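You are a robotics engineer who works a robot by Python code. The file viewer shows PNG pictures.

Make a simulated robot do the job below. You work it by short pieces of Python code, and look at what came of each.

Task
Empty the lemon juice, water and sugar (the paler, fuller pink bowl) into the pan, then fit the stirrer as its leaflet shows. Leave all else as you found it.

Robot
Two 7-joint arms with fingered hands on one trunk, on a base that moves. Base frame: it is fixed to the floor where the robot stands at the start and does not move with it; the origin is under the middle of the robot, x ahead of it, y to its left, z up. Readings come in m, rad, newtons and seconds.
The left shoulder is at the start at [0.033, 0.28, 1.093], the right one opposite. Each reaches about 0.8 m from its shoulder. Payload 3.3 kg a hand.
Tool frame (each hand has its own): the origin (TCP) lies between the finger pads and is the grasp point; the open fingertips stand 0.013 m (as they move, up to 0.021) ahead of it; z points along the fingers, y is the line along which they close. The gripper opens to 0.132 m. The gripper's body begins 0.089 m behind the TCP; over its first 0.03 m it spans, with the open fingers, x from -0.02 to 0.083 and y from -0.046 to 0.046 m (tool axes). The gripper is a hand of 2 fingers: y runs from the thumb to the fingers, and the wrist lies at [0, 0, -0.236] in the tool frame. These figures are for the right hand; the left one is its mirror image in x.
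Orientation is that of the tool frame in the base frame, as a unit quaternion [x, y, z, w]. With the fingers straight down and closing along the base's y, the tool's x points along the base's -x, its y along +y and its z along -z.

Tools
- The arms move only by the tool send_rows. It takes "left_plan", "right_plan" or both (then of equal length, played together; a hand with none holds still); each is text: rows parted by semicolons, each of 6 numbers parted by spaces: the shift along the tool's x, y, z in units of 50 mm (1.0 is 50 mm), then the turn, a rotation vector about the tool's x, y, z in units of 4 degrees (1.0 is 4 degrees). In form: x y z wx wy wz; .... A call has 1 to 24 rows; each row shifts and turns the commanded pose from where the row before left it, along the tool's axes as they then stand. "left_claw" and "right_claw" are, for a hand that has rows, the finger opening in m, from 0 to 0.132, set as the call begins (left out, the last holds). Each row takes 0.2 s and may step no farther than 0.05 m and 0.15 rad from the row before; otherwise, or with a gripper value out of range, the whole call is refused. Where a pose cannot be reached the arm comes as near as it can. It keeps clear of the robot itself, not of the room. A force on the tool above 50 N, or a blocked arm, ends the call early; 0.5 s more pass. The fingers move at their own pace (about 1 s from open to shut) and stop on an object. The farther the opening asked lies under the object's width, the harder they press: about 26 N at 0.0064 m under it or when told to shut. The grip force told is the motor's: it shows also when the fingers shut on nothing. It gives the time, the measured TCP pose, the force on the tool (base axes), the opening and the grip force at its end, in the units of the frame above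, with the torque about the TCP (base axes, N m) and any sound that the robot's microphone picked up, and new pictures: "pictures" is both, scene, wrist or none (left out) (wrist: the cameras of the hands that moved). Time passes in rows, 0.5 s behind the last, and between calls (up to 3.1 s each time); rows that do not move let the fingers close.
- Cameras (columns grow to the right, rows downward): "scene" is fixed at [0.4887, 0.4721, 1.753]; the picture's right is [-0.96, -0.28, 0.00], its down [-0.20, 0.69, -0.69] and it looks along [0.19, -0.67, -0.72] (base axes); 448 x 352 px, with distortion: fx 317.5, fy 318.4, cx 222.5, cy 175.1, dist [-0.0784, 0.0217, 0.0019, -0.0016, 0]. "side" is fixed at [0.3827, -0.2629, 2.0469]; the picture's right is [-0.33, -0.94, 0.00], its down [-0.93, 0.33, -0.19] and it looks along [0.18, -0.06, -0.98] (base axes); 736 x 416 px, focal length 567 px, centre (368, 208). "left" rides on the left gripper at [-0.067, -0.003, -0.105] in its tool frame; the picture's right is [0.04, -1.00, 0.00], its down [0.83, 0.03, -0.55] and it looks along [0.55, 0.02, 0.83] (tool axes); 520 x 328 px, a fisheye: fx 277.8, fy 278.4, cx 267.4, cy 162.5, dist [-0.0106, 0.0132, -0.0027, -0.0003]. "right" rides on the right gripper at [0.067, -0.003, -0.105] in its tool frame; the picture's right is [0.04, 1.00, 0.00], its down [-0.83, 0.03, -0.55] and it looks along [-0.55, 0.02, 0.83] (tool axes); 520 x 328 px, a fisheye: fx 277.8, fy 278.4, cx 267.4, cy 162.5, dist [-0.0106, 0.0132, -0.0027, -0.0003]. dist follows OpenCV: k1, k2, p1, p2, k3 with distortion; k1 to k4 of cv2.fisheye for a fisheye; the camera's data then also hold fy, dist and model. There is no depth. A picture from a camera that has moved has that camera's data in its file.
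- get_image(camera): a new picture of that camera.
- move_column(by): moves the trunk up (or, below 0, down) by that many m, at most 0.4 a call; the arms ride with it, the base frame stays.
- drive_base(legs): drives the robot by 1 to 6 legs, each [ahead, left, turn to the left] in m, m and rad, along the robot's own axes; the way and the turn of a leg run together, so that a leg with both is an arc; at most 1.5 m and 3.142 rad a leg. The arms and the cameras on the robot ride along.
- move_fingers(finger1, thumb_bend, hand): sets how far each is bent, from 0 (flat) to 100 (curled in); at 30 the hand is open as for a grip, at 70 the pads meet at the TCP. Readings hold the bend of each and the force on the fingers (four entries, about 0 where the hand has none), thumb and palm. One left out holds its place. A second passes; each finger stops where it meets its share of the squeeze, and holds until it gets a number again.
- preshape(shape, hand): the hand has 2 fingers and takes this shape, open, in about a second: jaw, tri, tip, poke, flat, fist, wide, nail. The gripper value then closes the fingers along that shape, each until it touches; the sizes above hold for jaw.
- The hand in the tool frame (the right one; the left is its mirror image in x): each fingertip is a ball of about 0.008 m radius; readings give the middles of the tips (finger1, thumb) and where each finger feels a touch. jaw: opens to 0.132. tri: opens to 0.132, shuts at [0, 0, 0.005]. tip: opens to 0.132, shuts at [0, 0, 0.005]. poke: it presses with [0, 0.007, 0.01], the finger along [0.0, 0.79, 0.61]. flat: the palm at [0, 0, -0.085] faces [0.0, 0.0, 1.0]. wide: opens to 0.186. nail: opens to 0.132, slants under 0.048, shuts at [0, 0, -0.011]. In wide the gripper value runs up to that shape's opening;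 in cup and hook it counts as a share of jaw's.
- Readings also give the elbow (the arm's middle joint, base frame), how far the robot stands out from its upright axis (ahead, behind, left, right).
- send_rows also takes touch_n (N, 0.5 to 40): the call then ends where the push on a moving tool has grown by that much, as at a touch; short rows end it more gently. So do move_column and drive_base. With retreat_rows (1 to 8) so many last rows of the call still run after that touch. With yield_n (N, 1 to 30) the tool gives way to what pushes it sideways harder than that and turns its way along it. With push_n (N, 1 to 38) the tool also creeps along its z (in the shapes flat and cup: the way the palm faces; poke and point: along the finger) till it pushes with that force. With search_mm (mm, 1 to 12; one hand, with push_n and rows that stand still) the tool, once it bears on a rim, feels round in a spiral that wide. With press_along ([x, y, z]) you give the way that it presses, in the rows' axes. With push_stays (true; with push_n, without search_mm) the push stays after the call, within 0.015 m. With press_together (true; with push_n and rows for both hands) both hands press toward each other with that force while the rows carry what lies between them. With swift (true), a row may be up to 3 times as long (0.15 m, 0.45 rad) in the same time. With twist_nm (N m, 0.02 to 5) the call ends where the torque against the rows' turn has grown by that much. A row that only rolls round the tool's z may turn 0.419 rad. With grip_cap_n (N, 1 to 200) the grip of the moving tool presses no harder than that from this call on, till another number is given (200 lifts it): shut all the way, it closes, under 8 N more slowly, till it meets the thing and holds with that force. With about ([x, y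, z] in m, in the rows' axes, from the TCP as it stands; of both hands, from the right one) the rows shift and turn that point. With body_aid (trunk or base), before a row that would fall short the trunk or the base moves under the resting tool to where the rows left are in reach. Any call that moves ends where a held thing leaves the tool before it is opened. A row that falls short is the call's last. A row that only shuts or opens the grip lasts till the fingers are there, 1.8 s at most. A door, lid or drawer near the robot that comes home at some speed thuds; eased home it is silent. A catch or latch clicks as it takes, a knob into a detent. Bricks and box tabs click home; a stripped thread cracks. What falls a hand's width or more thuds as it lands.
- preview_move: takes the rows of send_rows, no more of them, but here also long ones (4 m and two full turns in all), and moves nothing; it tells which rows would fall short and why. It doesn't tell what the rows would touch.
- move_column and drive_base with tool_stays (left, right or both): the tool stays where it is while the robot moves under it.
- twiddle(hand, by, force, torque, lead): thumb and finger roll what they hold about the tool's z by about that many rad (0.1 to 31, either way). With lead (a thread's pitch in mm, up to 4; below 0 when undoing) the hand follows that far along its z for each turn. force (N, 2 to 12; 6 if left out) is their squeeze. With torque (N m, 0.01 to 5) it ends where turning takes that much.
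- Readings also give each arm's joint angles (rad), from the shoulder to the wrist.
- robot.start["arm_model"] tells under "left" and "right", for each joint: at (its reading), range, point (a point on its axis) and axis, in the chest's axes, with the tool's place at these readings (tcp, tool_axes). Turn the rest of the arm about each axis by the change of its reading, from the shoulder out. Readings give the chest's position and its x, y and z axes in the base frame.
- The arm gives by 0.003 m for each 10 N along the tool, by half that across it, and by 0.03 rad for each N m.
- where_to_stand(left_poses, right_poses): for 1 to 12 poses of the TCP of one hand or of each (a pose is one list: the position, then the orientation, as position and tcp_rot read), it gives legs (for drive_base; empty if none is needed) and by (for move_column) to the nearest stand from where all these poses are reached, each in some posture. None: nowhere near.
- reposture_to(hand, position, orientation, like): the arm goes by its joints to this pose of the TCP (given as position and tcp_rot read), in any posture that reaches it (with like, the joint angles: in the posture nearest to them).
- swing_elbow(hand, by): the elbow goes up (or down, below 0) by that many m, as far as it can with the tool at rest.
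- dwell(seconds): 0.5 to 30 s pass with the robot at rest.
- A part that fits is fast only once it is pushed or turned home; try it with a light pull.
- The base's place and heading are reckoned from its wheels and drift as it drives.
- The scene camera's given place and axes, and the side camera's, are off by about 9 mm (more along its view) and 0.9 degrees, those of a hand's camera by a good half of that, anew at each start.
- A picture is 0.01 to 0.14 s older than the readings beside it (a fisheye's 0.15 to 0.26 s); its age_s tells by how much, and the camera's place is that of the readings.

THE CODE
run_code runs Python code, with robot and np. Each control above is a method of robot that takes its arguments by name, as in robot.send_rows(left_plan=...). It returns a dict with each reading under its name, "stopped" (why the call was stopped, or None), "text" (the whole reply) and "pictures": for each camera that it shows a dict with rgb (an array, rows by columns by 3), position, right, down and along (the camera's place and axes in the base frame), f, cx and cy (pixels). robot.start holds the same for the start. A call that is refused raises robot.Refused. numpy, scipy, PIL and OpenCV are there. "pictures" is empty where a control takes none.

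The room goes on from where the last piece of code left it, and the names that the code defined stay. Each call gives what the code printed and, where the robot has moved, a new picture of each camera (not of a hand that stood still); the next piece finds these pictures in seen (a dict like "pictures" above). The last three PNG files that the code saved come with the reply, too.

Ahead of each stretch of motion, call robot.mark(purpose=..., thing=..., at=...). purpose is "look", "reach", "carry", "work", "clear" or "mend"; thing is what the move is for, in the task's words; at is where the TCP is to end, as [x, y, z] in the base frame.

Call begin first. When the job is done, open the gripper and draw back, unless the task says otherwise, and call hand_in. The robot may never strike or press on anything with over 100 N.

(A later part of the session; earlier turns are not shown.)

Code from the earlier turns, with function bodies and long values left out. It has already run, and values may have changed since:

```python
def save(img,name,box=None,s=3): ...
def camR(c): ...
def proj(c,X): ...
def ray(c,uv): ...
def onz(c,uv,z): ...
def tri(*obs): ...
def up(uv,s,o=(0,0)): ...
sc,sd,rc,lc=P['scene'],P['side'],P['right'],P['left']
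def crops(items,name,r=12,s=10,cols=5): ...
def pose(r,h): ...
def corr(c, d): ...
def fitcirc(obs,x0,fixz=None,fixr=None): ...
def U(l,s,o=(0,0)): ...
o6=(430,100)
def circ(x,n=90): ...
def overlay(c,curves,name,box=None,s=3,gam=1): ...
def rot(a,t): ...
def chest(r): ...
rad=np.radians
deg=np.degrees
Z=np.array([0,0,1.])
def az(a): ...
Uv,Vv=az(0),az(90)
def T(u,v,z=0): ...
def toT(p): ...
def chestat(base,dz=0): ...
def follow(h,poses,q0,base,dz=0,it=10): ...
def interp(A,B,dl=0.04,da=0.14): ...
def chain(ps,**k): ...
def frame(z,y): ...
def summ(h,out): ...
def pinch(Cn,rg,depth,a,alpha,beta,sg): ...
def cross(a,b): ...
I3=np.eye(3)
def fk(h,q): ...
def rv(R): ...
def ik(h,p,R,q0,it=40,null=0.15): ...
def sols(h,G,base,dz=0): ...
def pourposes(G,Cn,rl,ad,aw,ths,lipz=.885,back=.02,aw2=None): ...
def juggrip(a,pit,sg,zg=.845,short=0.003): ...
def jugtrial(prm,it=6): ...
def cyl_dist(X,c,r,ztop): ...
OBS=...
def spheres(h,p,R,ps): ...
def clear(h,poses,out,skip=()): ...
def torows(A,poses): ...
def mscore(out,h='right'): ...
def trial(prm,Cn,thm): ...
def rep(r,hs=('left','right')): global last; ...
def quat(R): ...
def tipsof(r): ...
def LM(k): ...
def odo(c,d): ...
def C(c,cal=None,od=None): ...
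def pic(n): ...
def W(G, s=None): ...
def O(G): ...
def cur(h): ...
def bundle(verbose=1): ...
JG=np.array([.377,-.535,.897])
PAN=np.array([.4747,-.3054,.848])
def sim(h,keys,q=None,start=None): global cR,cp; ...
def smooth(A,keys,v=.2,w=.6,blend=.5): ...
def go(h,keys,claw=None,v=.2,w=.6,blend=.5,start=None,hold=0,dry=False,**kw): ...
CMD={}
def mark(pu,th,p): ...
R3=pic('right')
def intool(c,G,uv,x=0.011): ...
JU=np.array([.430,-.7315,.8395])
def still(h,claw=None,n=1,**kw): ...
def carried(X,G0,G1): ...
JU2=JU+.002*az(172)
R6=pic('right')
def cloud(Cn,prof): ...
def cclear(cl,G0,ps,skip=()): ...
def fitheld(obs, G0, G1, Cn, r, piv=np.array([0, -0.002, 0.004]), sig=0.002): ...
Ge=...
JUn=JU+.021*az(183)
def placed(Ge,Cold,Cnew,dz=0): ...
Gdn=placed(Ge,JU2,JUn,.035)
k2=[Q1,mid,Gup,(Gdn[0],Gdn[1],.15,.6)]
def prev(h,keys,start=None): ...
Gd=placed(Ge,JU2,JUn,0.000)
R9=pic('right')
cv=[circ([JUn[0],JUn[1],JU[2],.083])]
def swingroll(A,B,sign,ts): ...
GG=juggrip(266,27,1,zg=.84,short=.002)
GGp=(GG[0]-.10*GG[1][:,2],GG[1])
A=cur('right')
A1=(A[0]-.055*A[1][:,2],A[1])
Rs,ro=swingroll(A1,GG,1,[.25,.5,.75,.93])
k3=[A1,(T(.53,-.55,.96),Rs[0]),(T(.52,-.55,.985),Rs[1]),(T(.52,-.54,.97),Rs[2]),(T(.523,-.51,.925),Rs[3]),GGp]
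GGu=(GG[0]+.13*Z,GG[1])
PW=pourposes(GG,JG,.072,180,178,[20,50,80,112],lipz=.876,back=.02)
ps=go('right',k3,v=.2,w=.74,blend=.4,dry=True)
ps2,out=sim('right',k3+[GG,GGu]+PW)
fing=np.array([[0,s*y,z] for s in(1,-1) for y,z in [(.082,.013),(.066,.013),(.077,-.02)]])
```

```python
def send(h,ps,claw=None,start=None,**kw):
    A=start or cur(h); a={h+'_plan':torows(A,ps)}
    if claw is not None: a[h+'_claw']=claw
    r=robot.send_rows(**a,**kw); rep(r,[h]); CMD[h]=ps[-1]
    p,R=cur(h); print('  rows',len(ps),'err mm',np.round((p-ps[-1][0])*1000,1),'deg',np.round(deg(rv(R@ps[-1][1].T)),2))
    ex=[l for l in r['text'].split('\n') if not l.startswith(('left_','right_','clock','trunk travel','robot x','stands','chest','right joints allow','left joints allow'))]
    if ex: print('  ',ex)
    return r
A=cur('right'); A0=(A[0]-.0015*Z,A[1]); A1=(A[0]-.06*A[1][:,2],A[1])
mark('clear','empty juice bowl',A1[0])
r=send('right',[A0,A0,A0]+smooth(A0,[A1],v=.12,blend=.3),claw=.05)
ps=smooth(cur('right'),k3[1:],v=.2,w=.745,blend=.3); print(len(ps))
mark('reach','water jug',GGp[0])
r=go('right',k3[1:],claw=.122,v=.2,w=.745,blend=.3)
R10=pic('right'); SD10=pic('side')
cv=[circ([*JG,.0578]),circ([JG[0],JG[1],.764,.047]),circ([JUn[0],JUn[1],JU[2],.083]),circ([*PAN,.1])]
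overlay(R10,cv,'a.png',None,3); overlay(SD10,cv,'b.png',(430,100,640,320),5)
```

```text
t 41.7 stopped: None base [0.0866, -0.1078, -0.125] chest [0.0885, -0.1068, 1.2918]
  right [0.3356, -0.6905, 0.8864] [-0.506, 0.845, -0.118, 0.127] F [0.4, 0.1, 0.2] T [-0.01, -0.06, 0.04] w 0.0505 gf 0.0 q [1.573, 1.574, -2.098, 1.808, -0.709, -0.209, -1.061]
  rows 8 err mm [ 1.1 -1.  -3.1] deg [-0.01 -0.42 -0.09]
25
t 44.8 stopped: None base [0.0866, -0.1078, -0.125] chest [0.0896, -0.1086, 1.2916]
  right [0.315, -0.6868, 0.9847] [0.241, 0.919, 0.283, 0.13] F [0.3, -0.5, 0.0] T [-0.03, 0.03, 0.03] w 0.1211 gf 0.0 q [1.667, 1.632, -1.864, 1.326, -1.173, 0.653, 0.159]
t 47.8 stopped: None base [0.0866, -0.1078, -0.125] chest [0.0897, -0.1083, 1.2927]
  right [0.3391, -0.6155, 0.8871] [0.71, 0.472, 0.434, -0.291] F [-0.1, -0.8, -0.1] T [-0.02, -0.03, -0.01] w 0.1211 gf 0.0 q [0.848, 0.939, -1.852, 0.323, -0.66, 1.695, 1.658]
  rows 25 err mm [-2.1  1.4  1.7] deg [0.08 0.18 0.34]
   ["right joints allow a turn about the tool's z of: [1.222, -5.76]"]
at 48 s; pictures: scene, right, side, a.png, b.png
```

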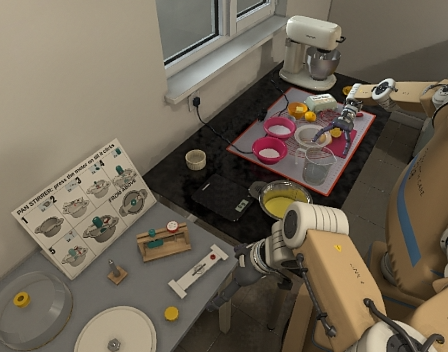

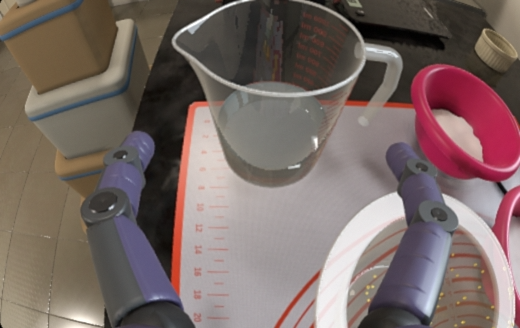

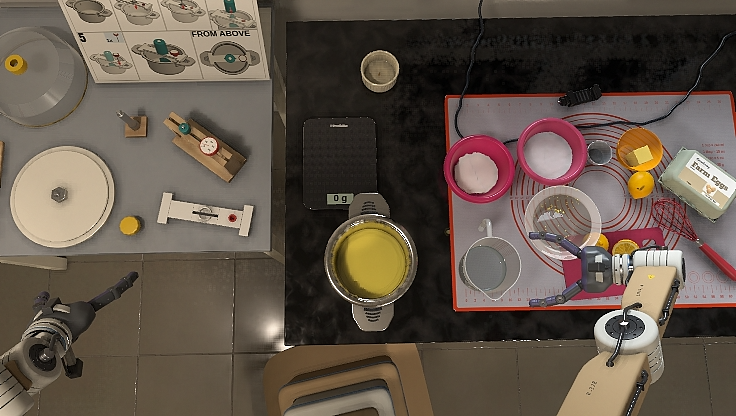

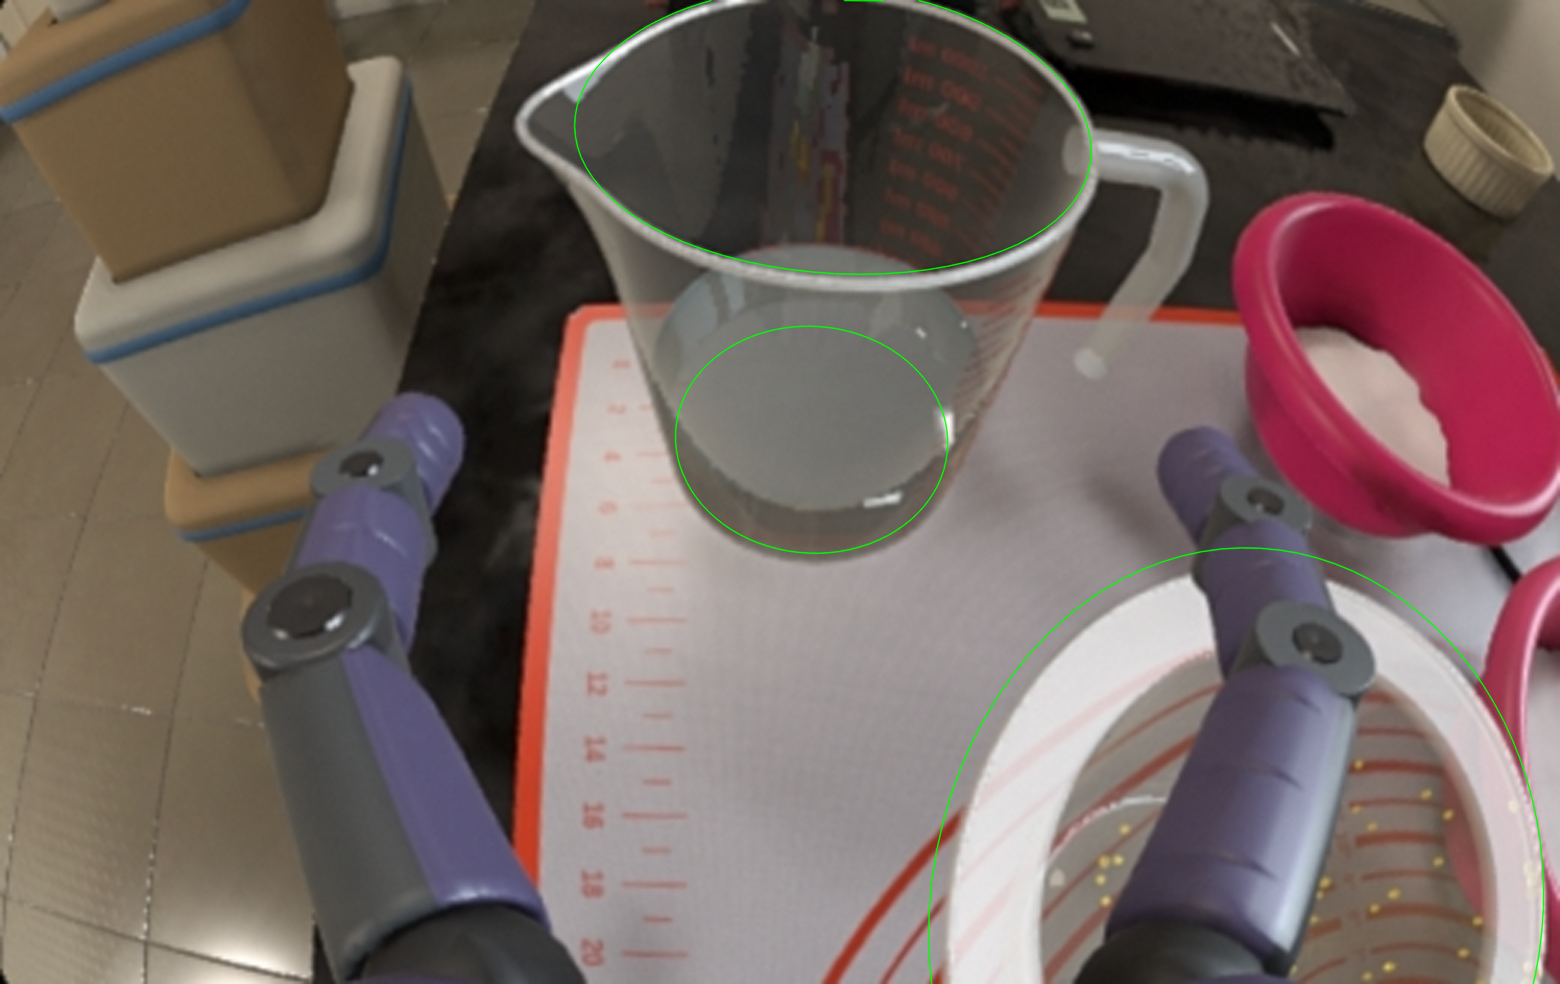

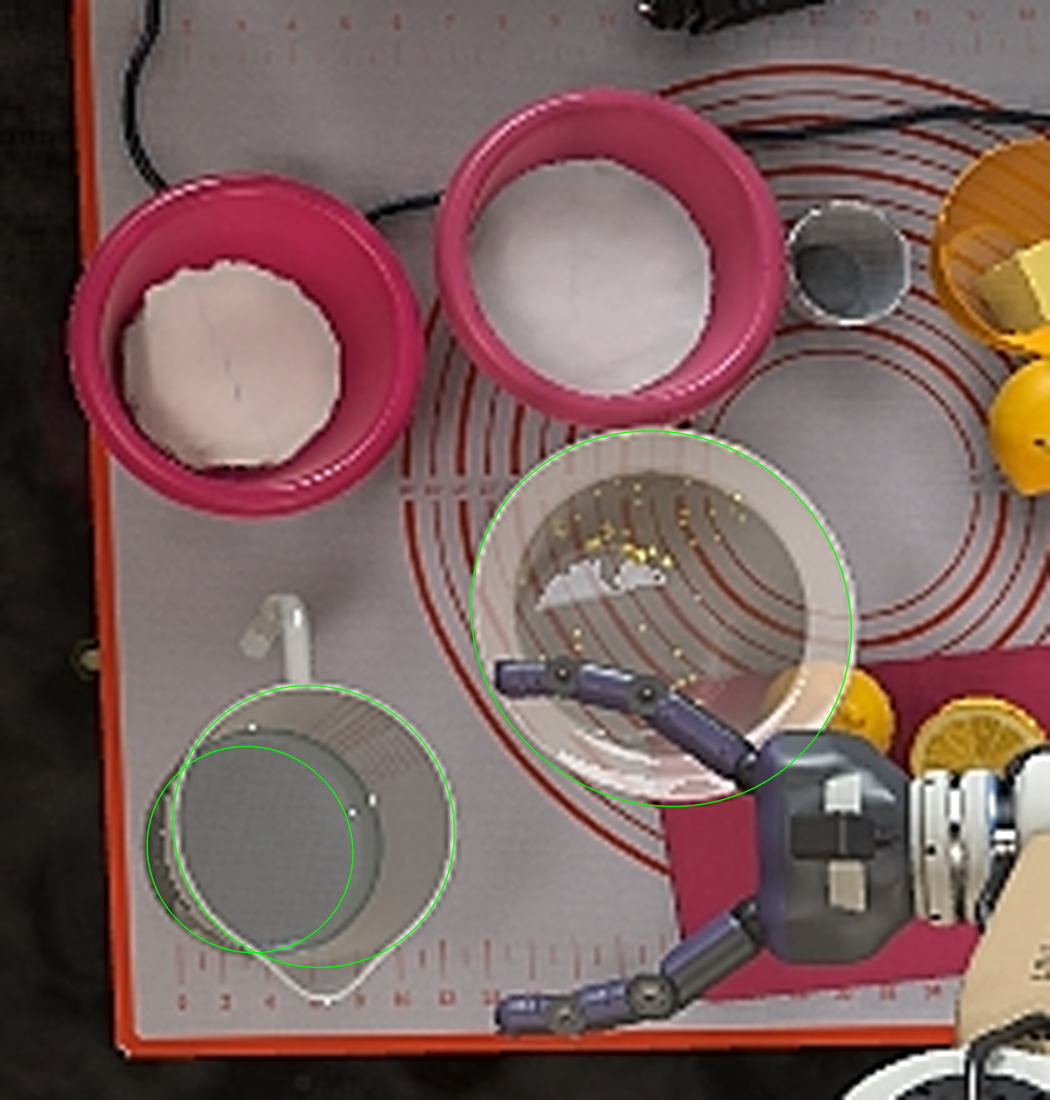

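```python
hb=tri((C(R10),up((1090,363),3)),(C(SD10),up((255,643),5,o6)),(C(R3),up((775,683),3)))
ht=tri((C(R10),up((1180,170),3)),(C(SD10),up((288,606),5,o6)),(C(R3),up((662,825),3)))
print(toT(hb[0])-toT(JG),toT(ht[0])-toT(JG),hb[1],ht[1])
sp=tri((C(R10),up((520,122),3)),(C(SD10),up((328,1001),5,o6)),(C(R6),up((1275,775),3))); print(toT(sp[0])-toT(JG),sp[1])
jr=fitcirc([(R10,U([(850,285),(700,255),(1000,263),(1092,170),(1020,55),(940,10),(680,20)],3)),(SD10,U([(175,825),(312,685),(456,825),(220,720),(420,730)],5,o6)),(rc,U([(838,800),(950,858),(1092,760),(900,725),(1040,830)],3))],[*JG,.058]); print(jr)
JG=np.array([jr[0][0],jr[0][1],jr[0][2]])
GG=juggrip(266,27,1,zg=.838,short=.001); GGu=(GG[0]+.13*Z,GG[1]); PW=pourposes(GG,JG,.072,180,178,[20,50,80,112],lipz=.876,back=.02)
if prev('right',[GG,GGu]+PW):
    mark('reach','water jug',GG[0])
    r=go('right',[GG],v=.1,blend=.4,touch_n=4)
    R11=pic('right'); overlay(R11,[circ([*JG,.058])],'a.png',None,2); overlay(pic('side'),[],'b.png',(430,180,640,340),5)
```

```text
[ 0.089   0.0003 -0.0937] [ 0.0917  0.0028 -0.0179] [array([ 0.2, -2.1]), array([0.2, 0. ]), array([ 0.6, -1.4])] [array([-1. ,  0.5]), array([-0.5,  1. ]), array([-3. , -0.9])]
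[-0.0714 -0.0017  0.0001] [array([-0.7, -3.1]), array([-0.2, -0.1]), array([ 0.4, -2.2])]
(array([ 0.3775, -0.5359,  0.8952,  0.0579]), np.float64(0.741865553289351))
every row is in reach
t 52.8 stopped: None base [0.0866, -0.1078, -0.125] chest [0.0899, -0.108, 1.2925]
  right [0.3784, -0.536, 0.837] [0.712, 0.469, 0.435, -0.291] F [-0.8, 0.2, -0.2] T [0.02, 0.0, -0.02] w 0.1211 gf 0.2 q [0.768, 0.848, -1.517, 0.476, -0.897, 1.332, 1.499]
  rows 8 err mm [ 1.5 -1.1 -1. ] deg [ 0.22  0.3  -0.04]
   ["right joints allow a turn about the tool's z of: [1.571, -6.109]"]
at 53 s; pictures: scene, right, side, a.png, b.png
```

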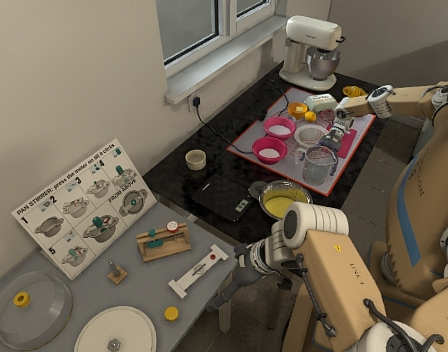

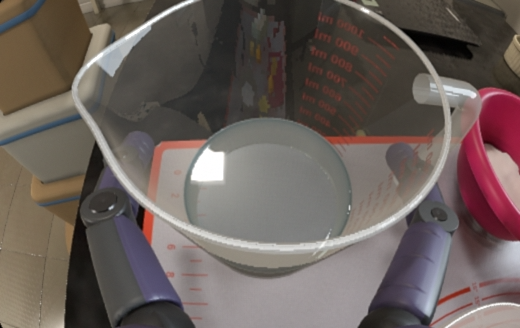

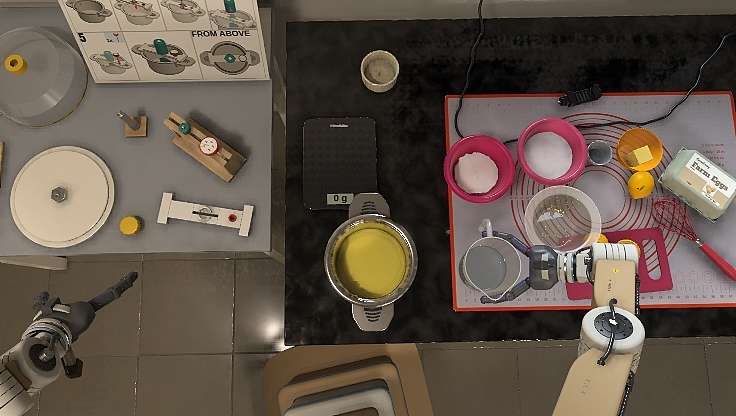

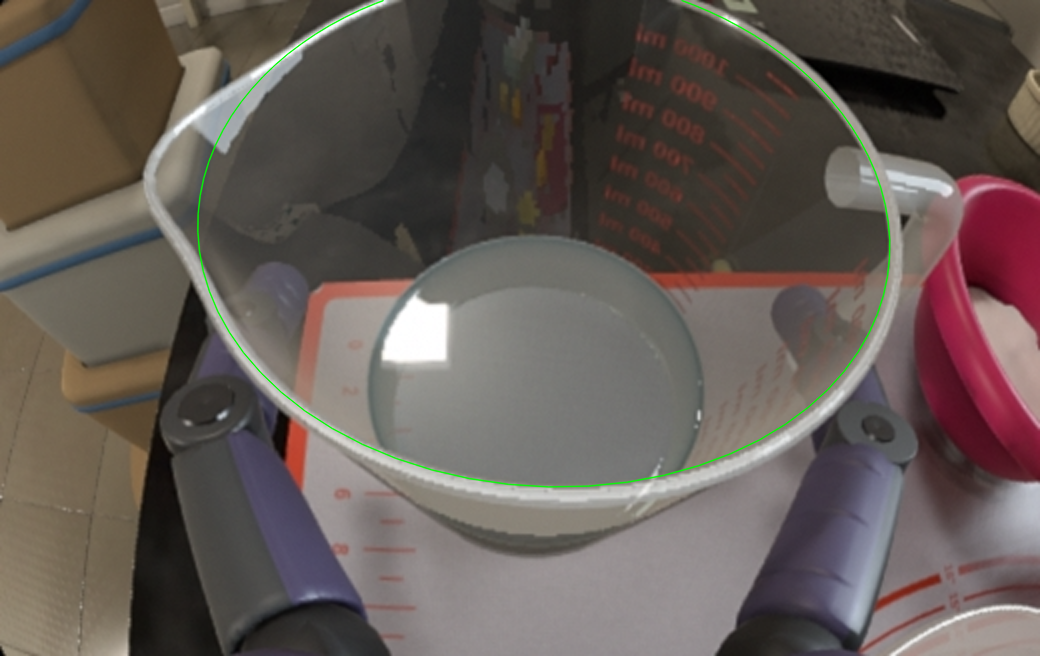

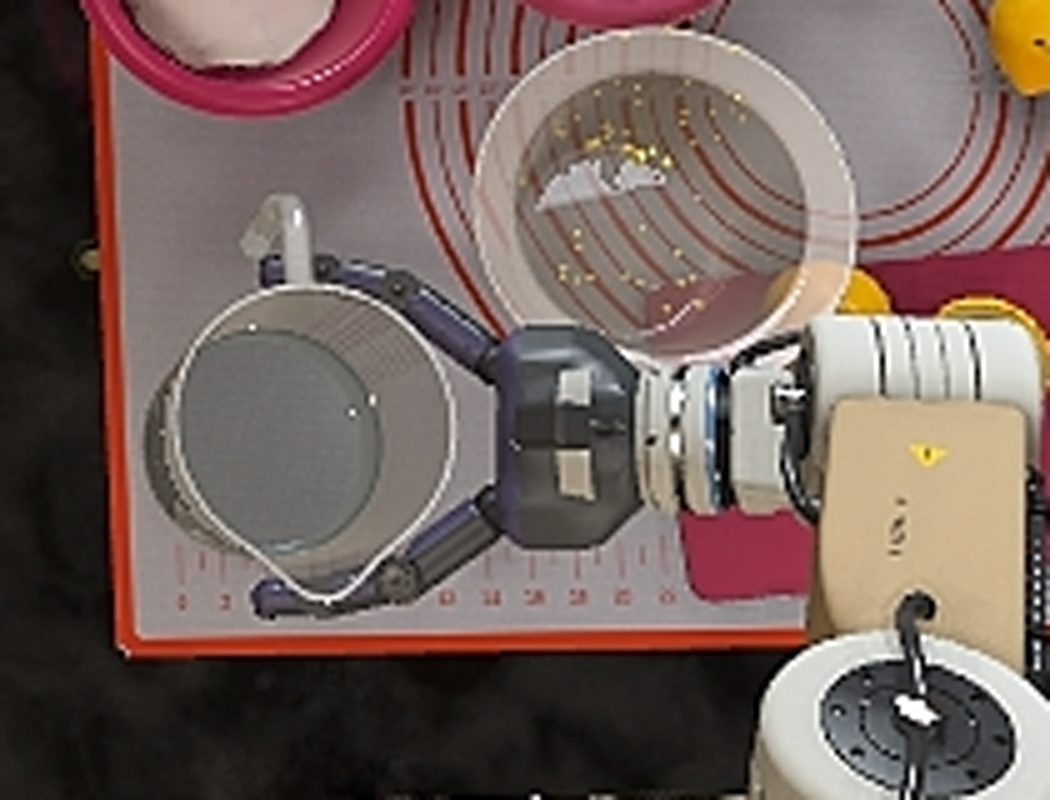

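```python
r=still('right',0.08)
GW=cur('right'); R12=pic('right')
if r['right_finger forces'][0]>8 and r['right_finger forces'][4]>8:
    GGu=(GW[0]+.125*Z,GW[1]); mark('carry','water',GGu[0])
    r=go('right',[(GW[0]+.015*Z,GW[1],.05,.5),GGu],v=.13,blend=.5); print(r['right_finger forces'],r['right_fingertips'])
    cv=[carried(circ([*JG,.058]),GW,cur('right'))]
    R13=pic('right'); overlay(R12,[circ([*JG,.058])],'a.png',None,2); overlay(R13,cv,'b.png',None,2)
```

```text
t 54.1 stopped: None base [0.0866, -0.1078, -0.125] chest [0.0898, -0.1081, 1.2925]
  right [0.378, -0.5358, 0.8369] [0.713, 0.468, 0.435, -0.29] F [0.7, -1.1, 0.6] T [0.0, -0.04, -0.02] w 0.1006 gf 26.3 q [0.764, 0.85, -1.51, 0.48, -0.904, 1.326, 1.494]
   [27.3, 0.0, 0.0, 0.0, 27.4, 0.0] [[-0.0002, 0.0578, 0.0053], [-0.0006, -0.0589, 0.0057]] ["right joints allow a turn about the tool's z of: [1.571, -6.109]"]
t 56.2 stopped: None base [0.0866, -0.1078, -0.125] chest [0.0904, -0.1086, 1.2941]
  right [0.3777, -0.5349, 0.9627] [0.712, 0.47, 0.434, -0.289] F [-0.1, -0.4, -4.3] T [-0.02, -0.01, 0.0] w 0.1002 gf 26.0 q [0.454, 1.215, -0.639, 1.185, -1.232, 0.862, 1.639]
  rows 9 err mm [-0.3  0.9  0.8] deg [-0.2  -0.09  0.2 ]
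   ["right joints allow a turn about the tool's z of: [1.396, -5.236]"]
[27.1, 0.0, 0.0, 0.0, 27.1, 0.1] [[-0.0002, 0.0578, 0.0053], [-0.0006, -0.0589, 0.0057]]
at 56 s; pictures: scene, right, side, a.png, b.png
```

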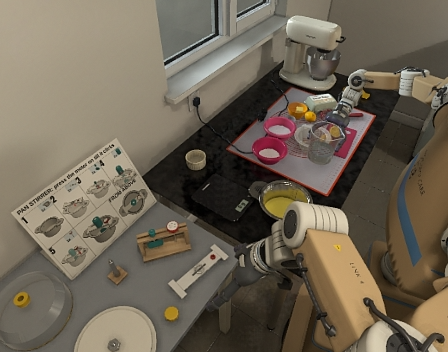

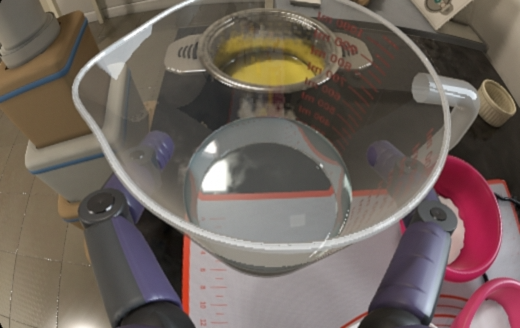

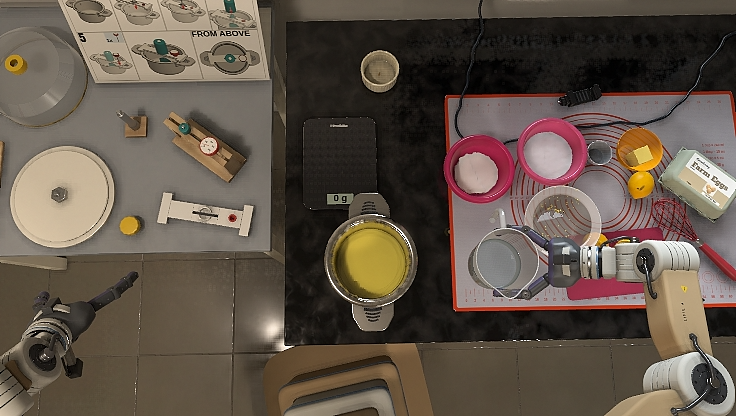

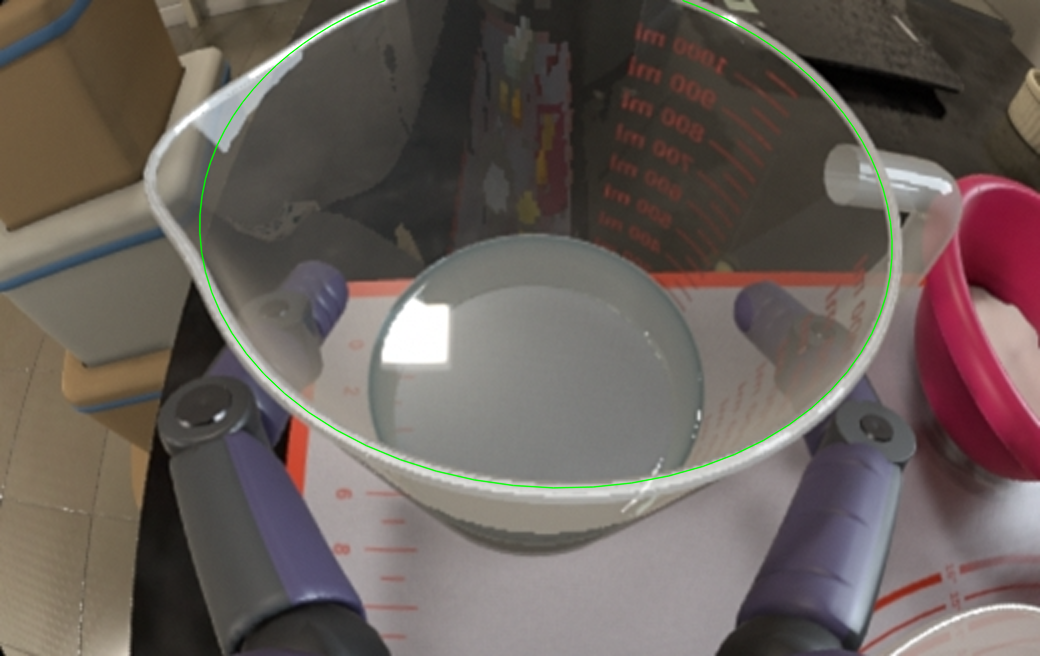

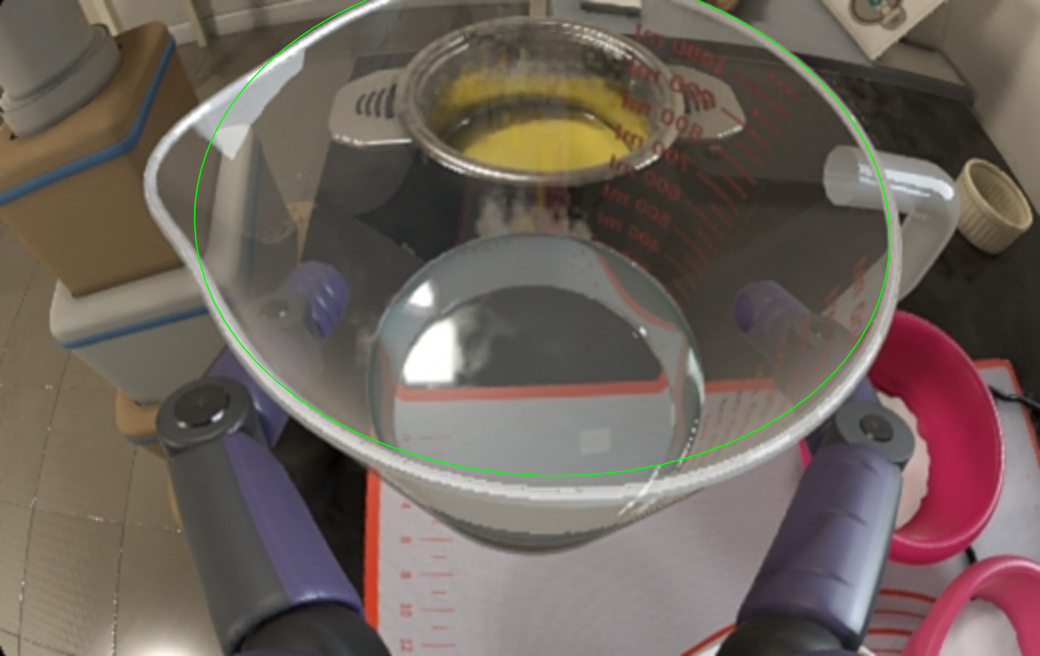

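```python
clW=np.vstack([cloud(JG,[(.059,0),(.055,.045),(.051,.09),(.047,.134),(.02,.134)]),[JG+.072*az(180),JG+.097*Uv-.02*Z,JG+.094*Uv-.098*Z],GW[0]+np.array([[0,s*y,z] for s in(1,-1) for y,z in [(.067,.008),(.069,-.022),(.066,-.05)]])@GW[1].T])
def pour2(G,Cn,rl,ad,ths,aws,backs,cl,lipz=.872,gap=.018):
    lip=Cn+rl*az(ad); o=[]
    for th,w,b in zip(ths,np.broadcast_to(aws,len(ths)),np.broadcast_to(backs,len(ths))):
        M=rot(cross(Z,az(w)),rad(th))@rot(Z,rad(w-ad)); L=PAN-b*az(w); L[2]=lipz
        X=L+(cl-lip)@M.T; L[2]+=max(0,.85+gap-X[:,2].min())
        o.append((L+M@(G[0]-lip),M@G[1]))
    return o
ths=[35,50,60,68,75,82,90,100,113]
PW=pour2(GW,JG,.072,180,ths,178,[.035,.033,.03,.028,.028,.028,.025,.02,.015],clW)
print([np.round(carried(JG+.072*az(180),GW,g)[0],3) for g in PW])
k4=[PW[0],PW[1]]
ps=go('right',k4,v=.15,w=.4,blend=.8,dry=True)
print(cclear(clW,GW,ps,['jug','jugh']),cclear(clW,GW,PW,['jug','jugh']))
prev('right',PW); ps2,out=sim('right',PW); print(summ('right',out),clear('right',ps2,out,['jug','jugh']))
```

```text
[array([ 0.507, -0.318,  0.963]), array([ 0.506, -0.317,  0.935]), array([ 0.503, -0.316,  0.913]), array([ 0.501, -0.315,  0.895]), array([ 0.501, -0.315,  0.878]), array([ 0.501, -0.315,  0.872]), array([ 0.498, -0.314,  0.872]), array([ 0.493, -0.313,  0.872]), array([ 0.489, -0.311,  0.872])]
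rows 17
{'pan': (0.02, 8), 'panh1': (0.017, 12)} {'pan': (0.018, 5), 'panh1': (0.018, 0)}
every row is in reach
{'err': np.float64(0.0), 'marg': array([1.39, 1.  , 1.73, 1.1 , 0.37, 1.16, 1.21]), 'minz': array([1.05, 0.94, 0.91])} {'pan': (0.038, 0), 'panh2': (0.055, 1)}
at 56 s; pictures: scene, side
```

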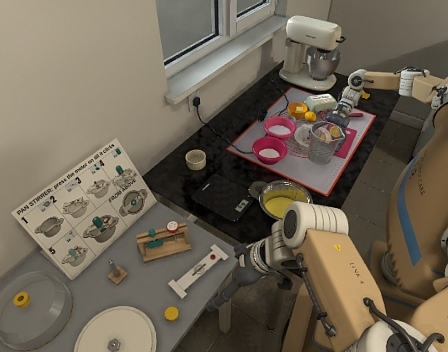

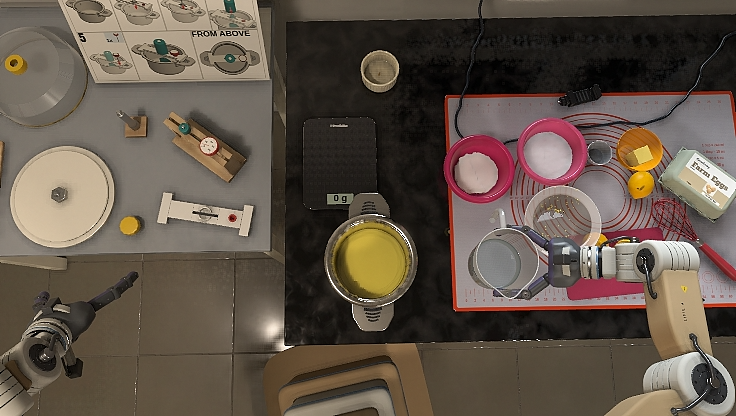

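```python
mark('carry','water',PW[1][0])
r=go('right',k4,v=.14,w=.35,blend=.8)
cv=[carried(circ([*JG,.058]),GW,cur('right')),circ([*PAN,.1])]
overlay(pic('right'),cv,'a.png',None,2); overlay(pic('side'),cv,'b.png',(250,130,500,360),4)
```

```text
t 60.7 stopped: None base [0.0866, -0.1078, -0.125] chest [0.0912, -0.108, 1.2935]
  right [0.5899, -0.3501, 0.9526] [0.522, 0.59, 0.614, 0.034] F [-0.3, 0.3, -3.3] T [0.05, 0.04, 0.03] w 0.0998 gf 25.8 q [0.473, 0.651, -0.618, 1.33, -0.541, 0.291, 1.257]
  rows 18 err mm [-0.5 -0.6 -0.9] deg [-0.03 -0.1  -0.08]
   ["right joints allow a turn about the tool's z of: [2.443, -5.236]"]
at 62 s; pictures: scene, right, side, a.png, b.png
```

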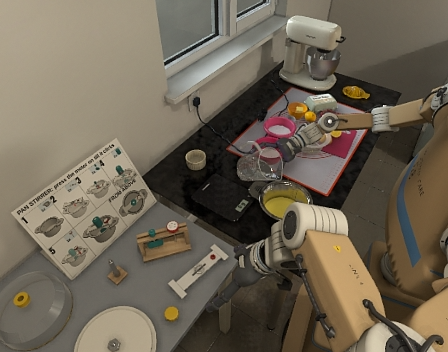

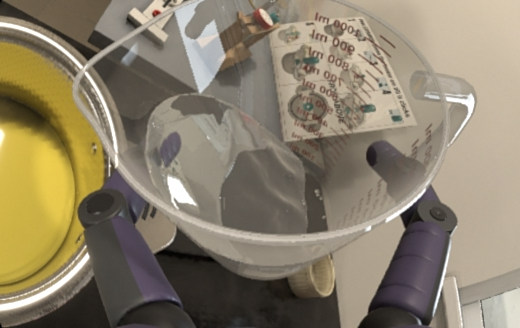

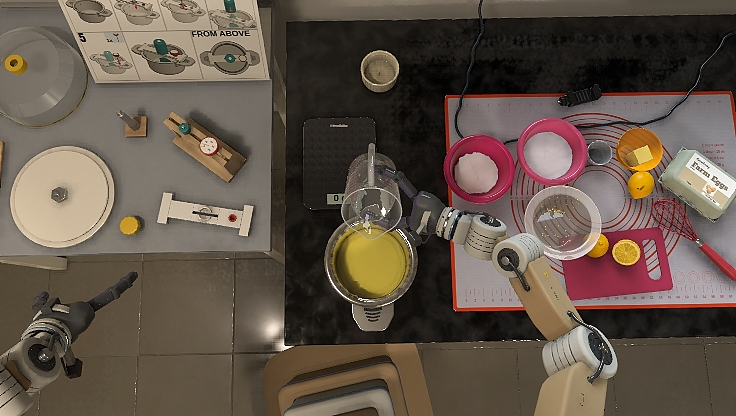

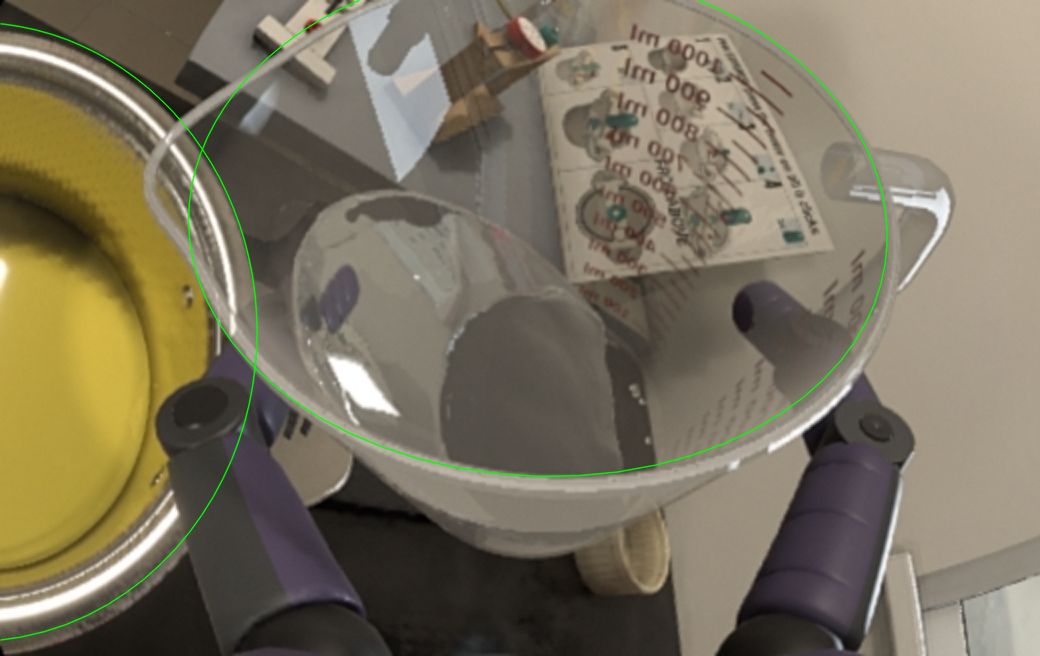

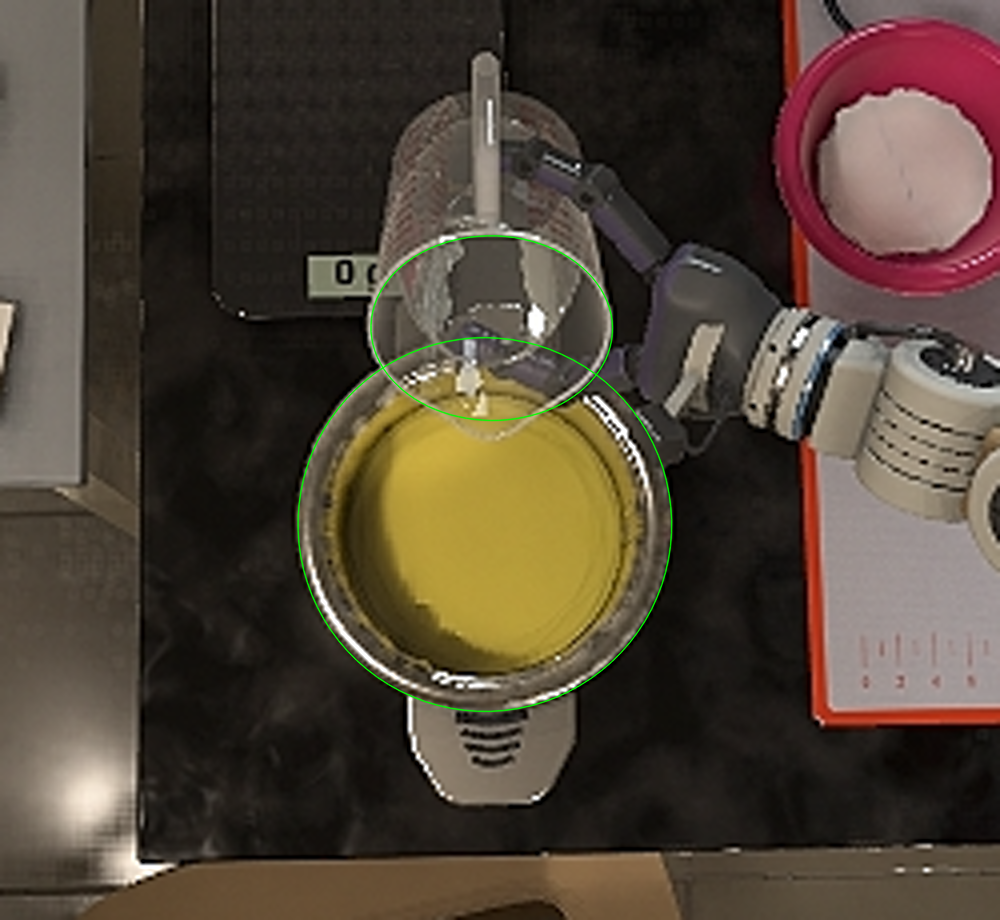

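```python
sp=[.36,.2,.19,.19,.2,.36,.4]
k5=[(g[0],g[1],.1,s) for g,s in zip(PW[2:],sp)]
print(len(go('right',k5,blend=.35,dry=True)))
mark('work','pour the water into the pan',PW[-1][0])
r=go('right',k5,blend=.35)
r=rep(robot.dwell(seconds=2.0),['right'])
save(pic('right'),'a.png',None,3); overlay(pic('side'),[],'b.png',(250,130,500,360),4)
```

```text
rows 23
23
t 66.6 stopped: None base [0.0866, -0.1078, -0.125] chest [0.0905, -0.1072, 1.2936]
  right [0.5113, -0.3187, 0.9628] [0.141, 0.6, 0.67, 0.414] F [0.1, 0.4, 0.0] T [0.0, 0.03, 0.02] w 0.0994 gf 25.9 q [0.206, 0.583, -0.756, 1.278, 0.023, 0.84, 0.26]
  rows 23 err mm [-0.   0.5  0.5] deg [ 0.39 -0.05 -0.03]
   ["right joints allow a turn about the tool's z of: [3.665, -4.189]"]
t 68.7 stopped: None base [0.0866, -0.1078, -0.125] chest [0.0904, -0.1072, 1.2936]
  right [0.5113, -0.3189, 0.9627] [0.141, 0.6, 0.67, 0.414] F [-0.3, -0.9, -1.0] T [0.01, 0.01, -0.02] w 0.0994 gf 26.3 q [0.206, 0.583, -0.756, 1.278, 0.023, 0.84, 0.262]
at 70 s; pictures: scene, right, side, a.png, b.png
```

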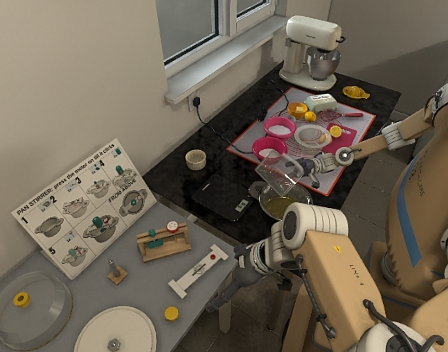

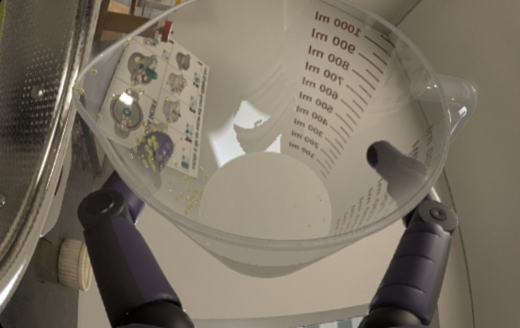

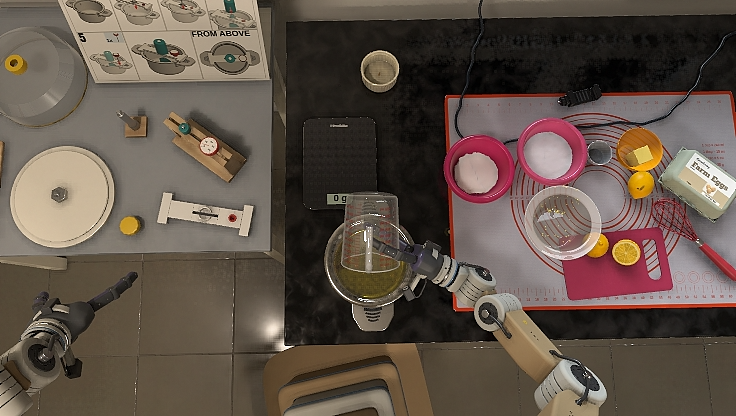

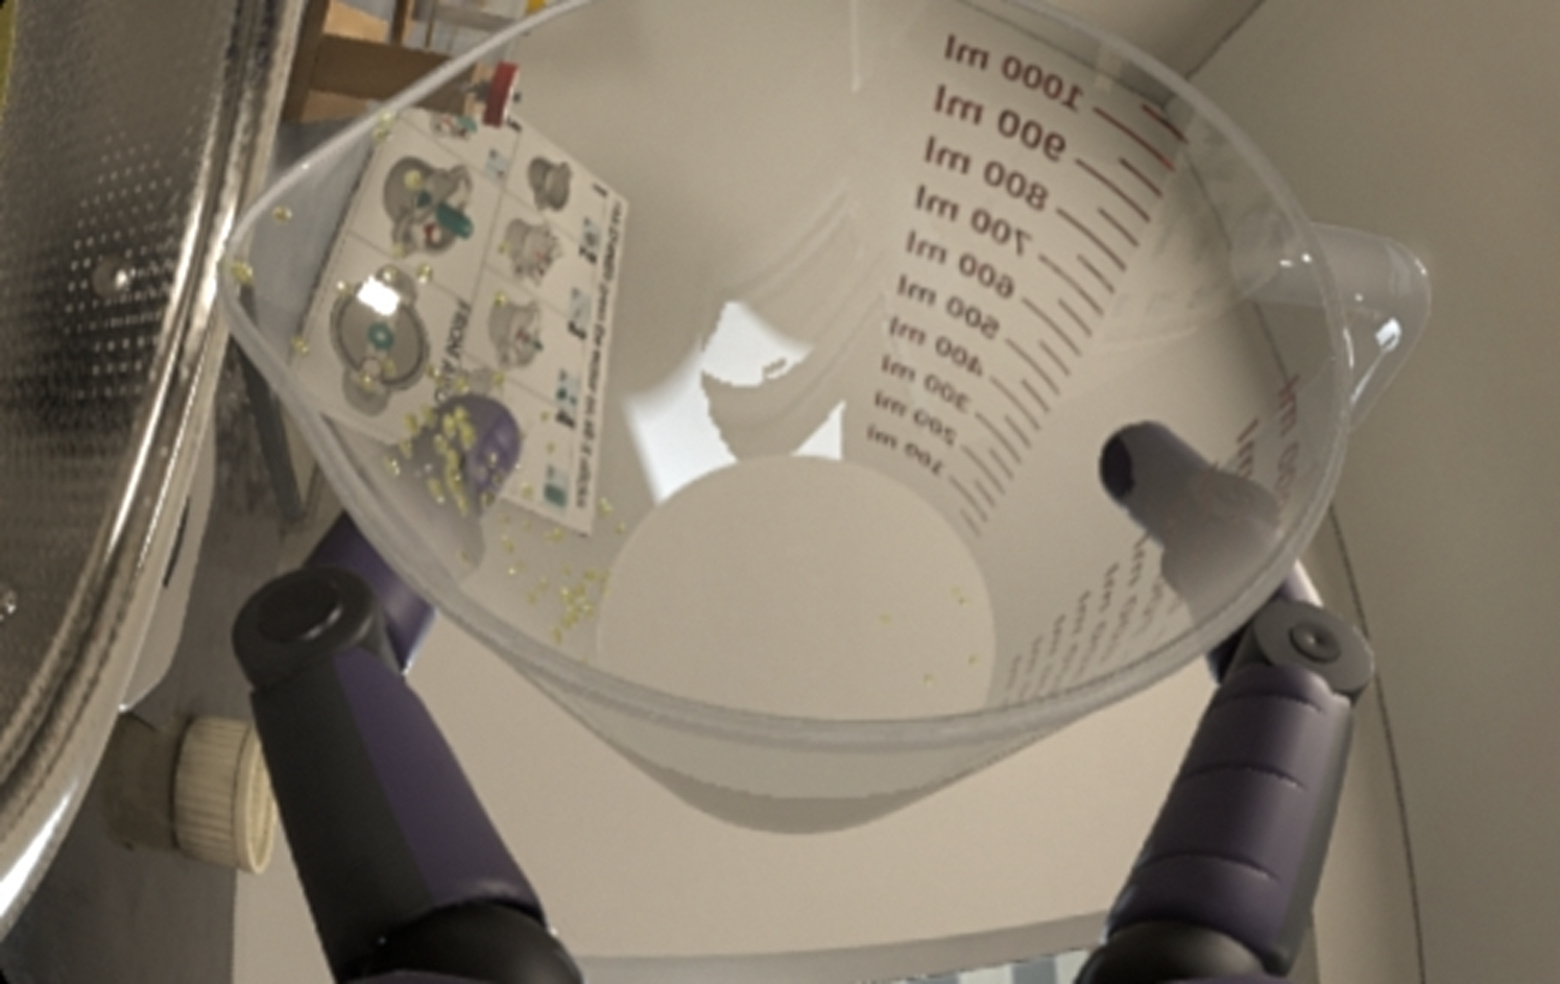

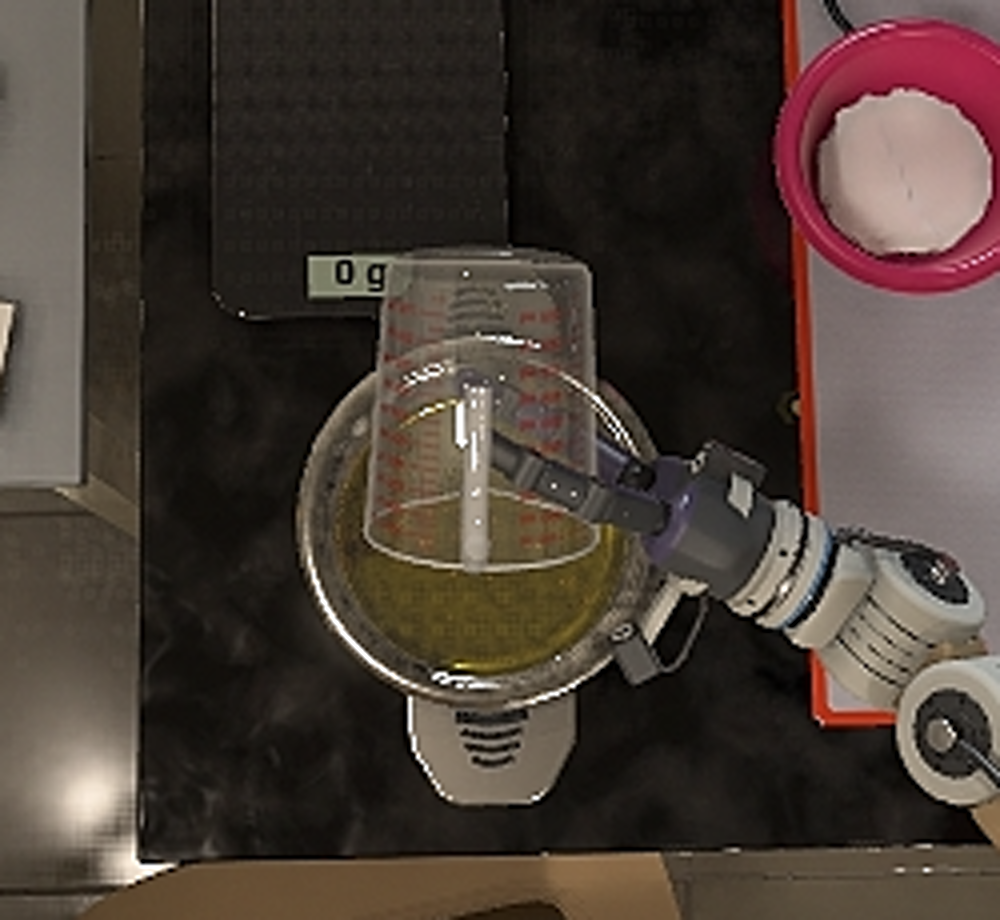

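```python
B=pour2(GW,JG,.072,180,[80,50],178,[.015,.015],clW,lipz=.885,gap=.024)
k6=[B[0],B[1],(GW[0]+.125*Z+.03*Vv,GW[1]),(GW[0]+.07*Z,GW[1],.18,.6),(GW[0]+.008*Z,GW[1],.13,.6)]
ps=go('right',k6,v=.2,w=.65,blend=.45,dry=True); print(cclear(clW,GW,ps,['jug','jugh']))
if prev('right',k6):
    mark('carry','empty water jug',GW[0])
    r=go('right',k6,v=.2,w=.65,blend=.45)
    A=cur('right')
    r=send('right',[((A[0]+GW[0])/2-.001*Z,GW[1]),(GW[0]-.001*Z,GW[1]),(GW[0]-.005*Z,GW[1])],touch_n=3)
    overlay(pic('right'),[circ([*JG,.058])],'a.png',None,2)
```

```text
rows 22
{'pan': (0.021, 11), 'dark': (0.048, 21), 'ju': (0.046, 21), 'table': (-0.003, 21), 'panh1': (0.022, 10)}
every row is in reach
t 78.6 stopped: None base [0.0866, -0.1078, -0.125] chest [0.0908, -0.108, 1.2929]
  right [0.3783, -0.5361, 0.847] [0.712, 0.47, 0.434, -0.288] F [0.2, 0.1, -1.1] T [-0.02, 0.03, -0.03] w 0.0993 gf 26.2 q [0.757, 0.913, -1.44, 0.592, -0.92, 1.25, 1.508]
  rows 22 err mm [ 0.3 -0.3  2.1] deg [-0.28 -0.14  0.15]
   ["right joints allow a turn about the tool's z of: [1.571, -6.109]"]
t 80.0 stopped: stopped in row 3 (right hand): the force on the tool changed by as much as was asked; the commanded pose now lies on the row's line, as far along as the tool got base [0.0866, -0.1078, -0.125] chest [0.0907, -0.1081, 1.2928]
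  right [0.3789, -0.5374, 0.8391] [0.713, 0.47, 0.435, -0.288] F [0.4, -0.2, 0.3] T [0.01, 0.0, 0.0] w 0.0991 gf 25.5 q [0.756, 0.881, -1.491, 0.538, -0.853, 1.295, 1.545]
  rows 3 err mm [ 0.9 -1.6  7.2] deg [-0.26 -0.17  0.06]
   ["stopped in row 3 (right hand): the force on the tool changed by as much as was asked; the commanded pose now lies on the row's line, as far along as the tool got"]
at 80 s; pictures: scene, right, side, a.png
```

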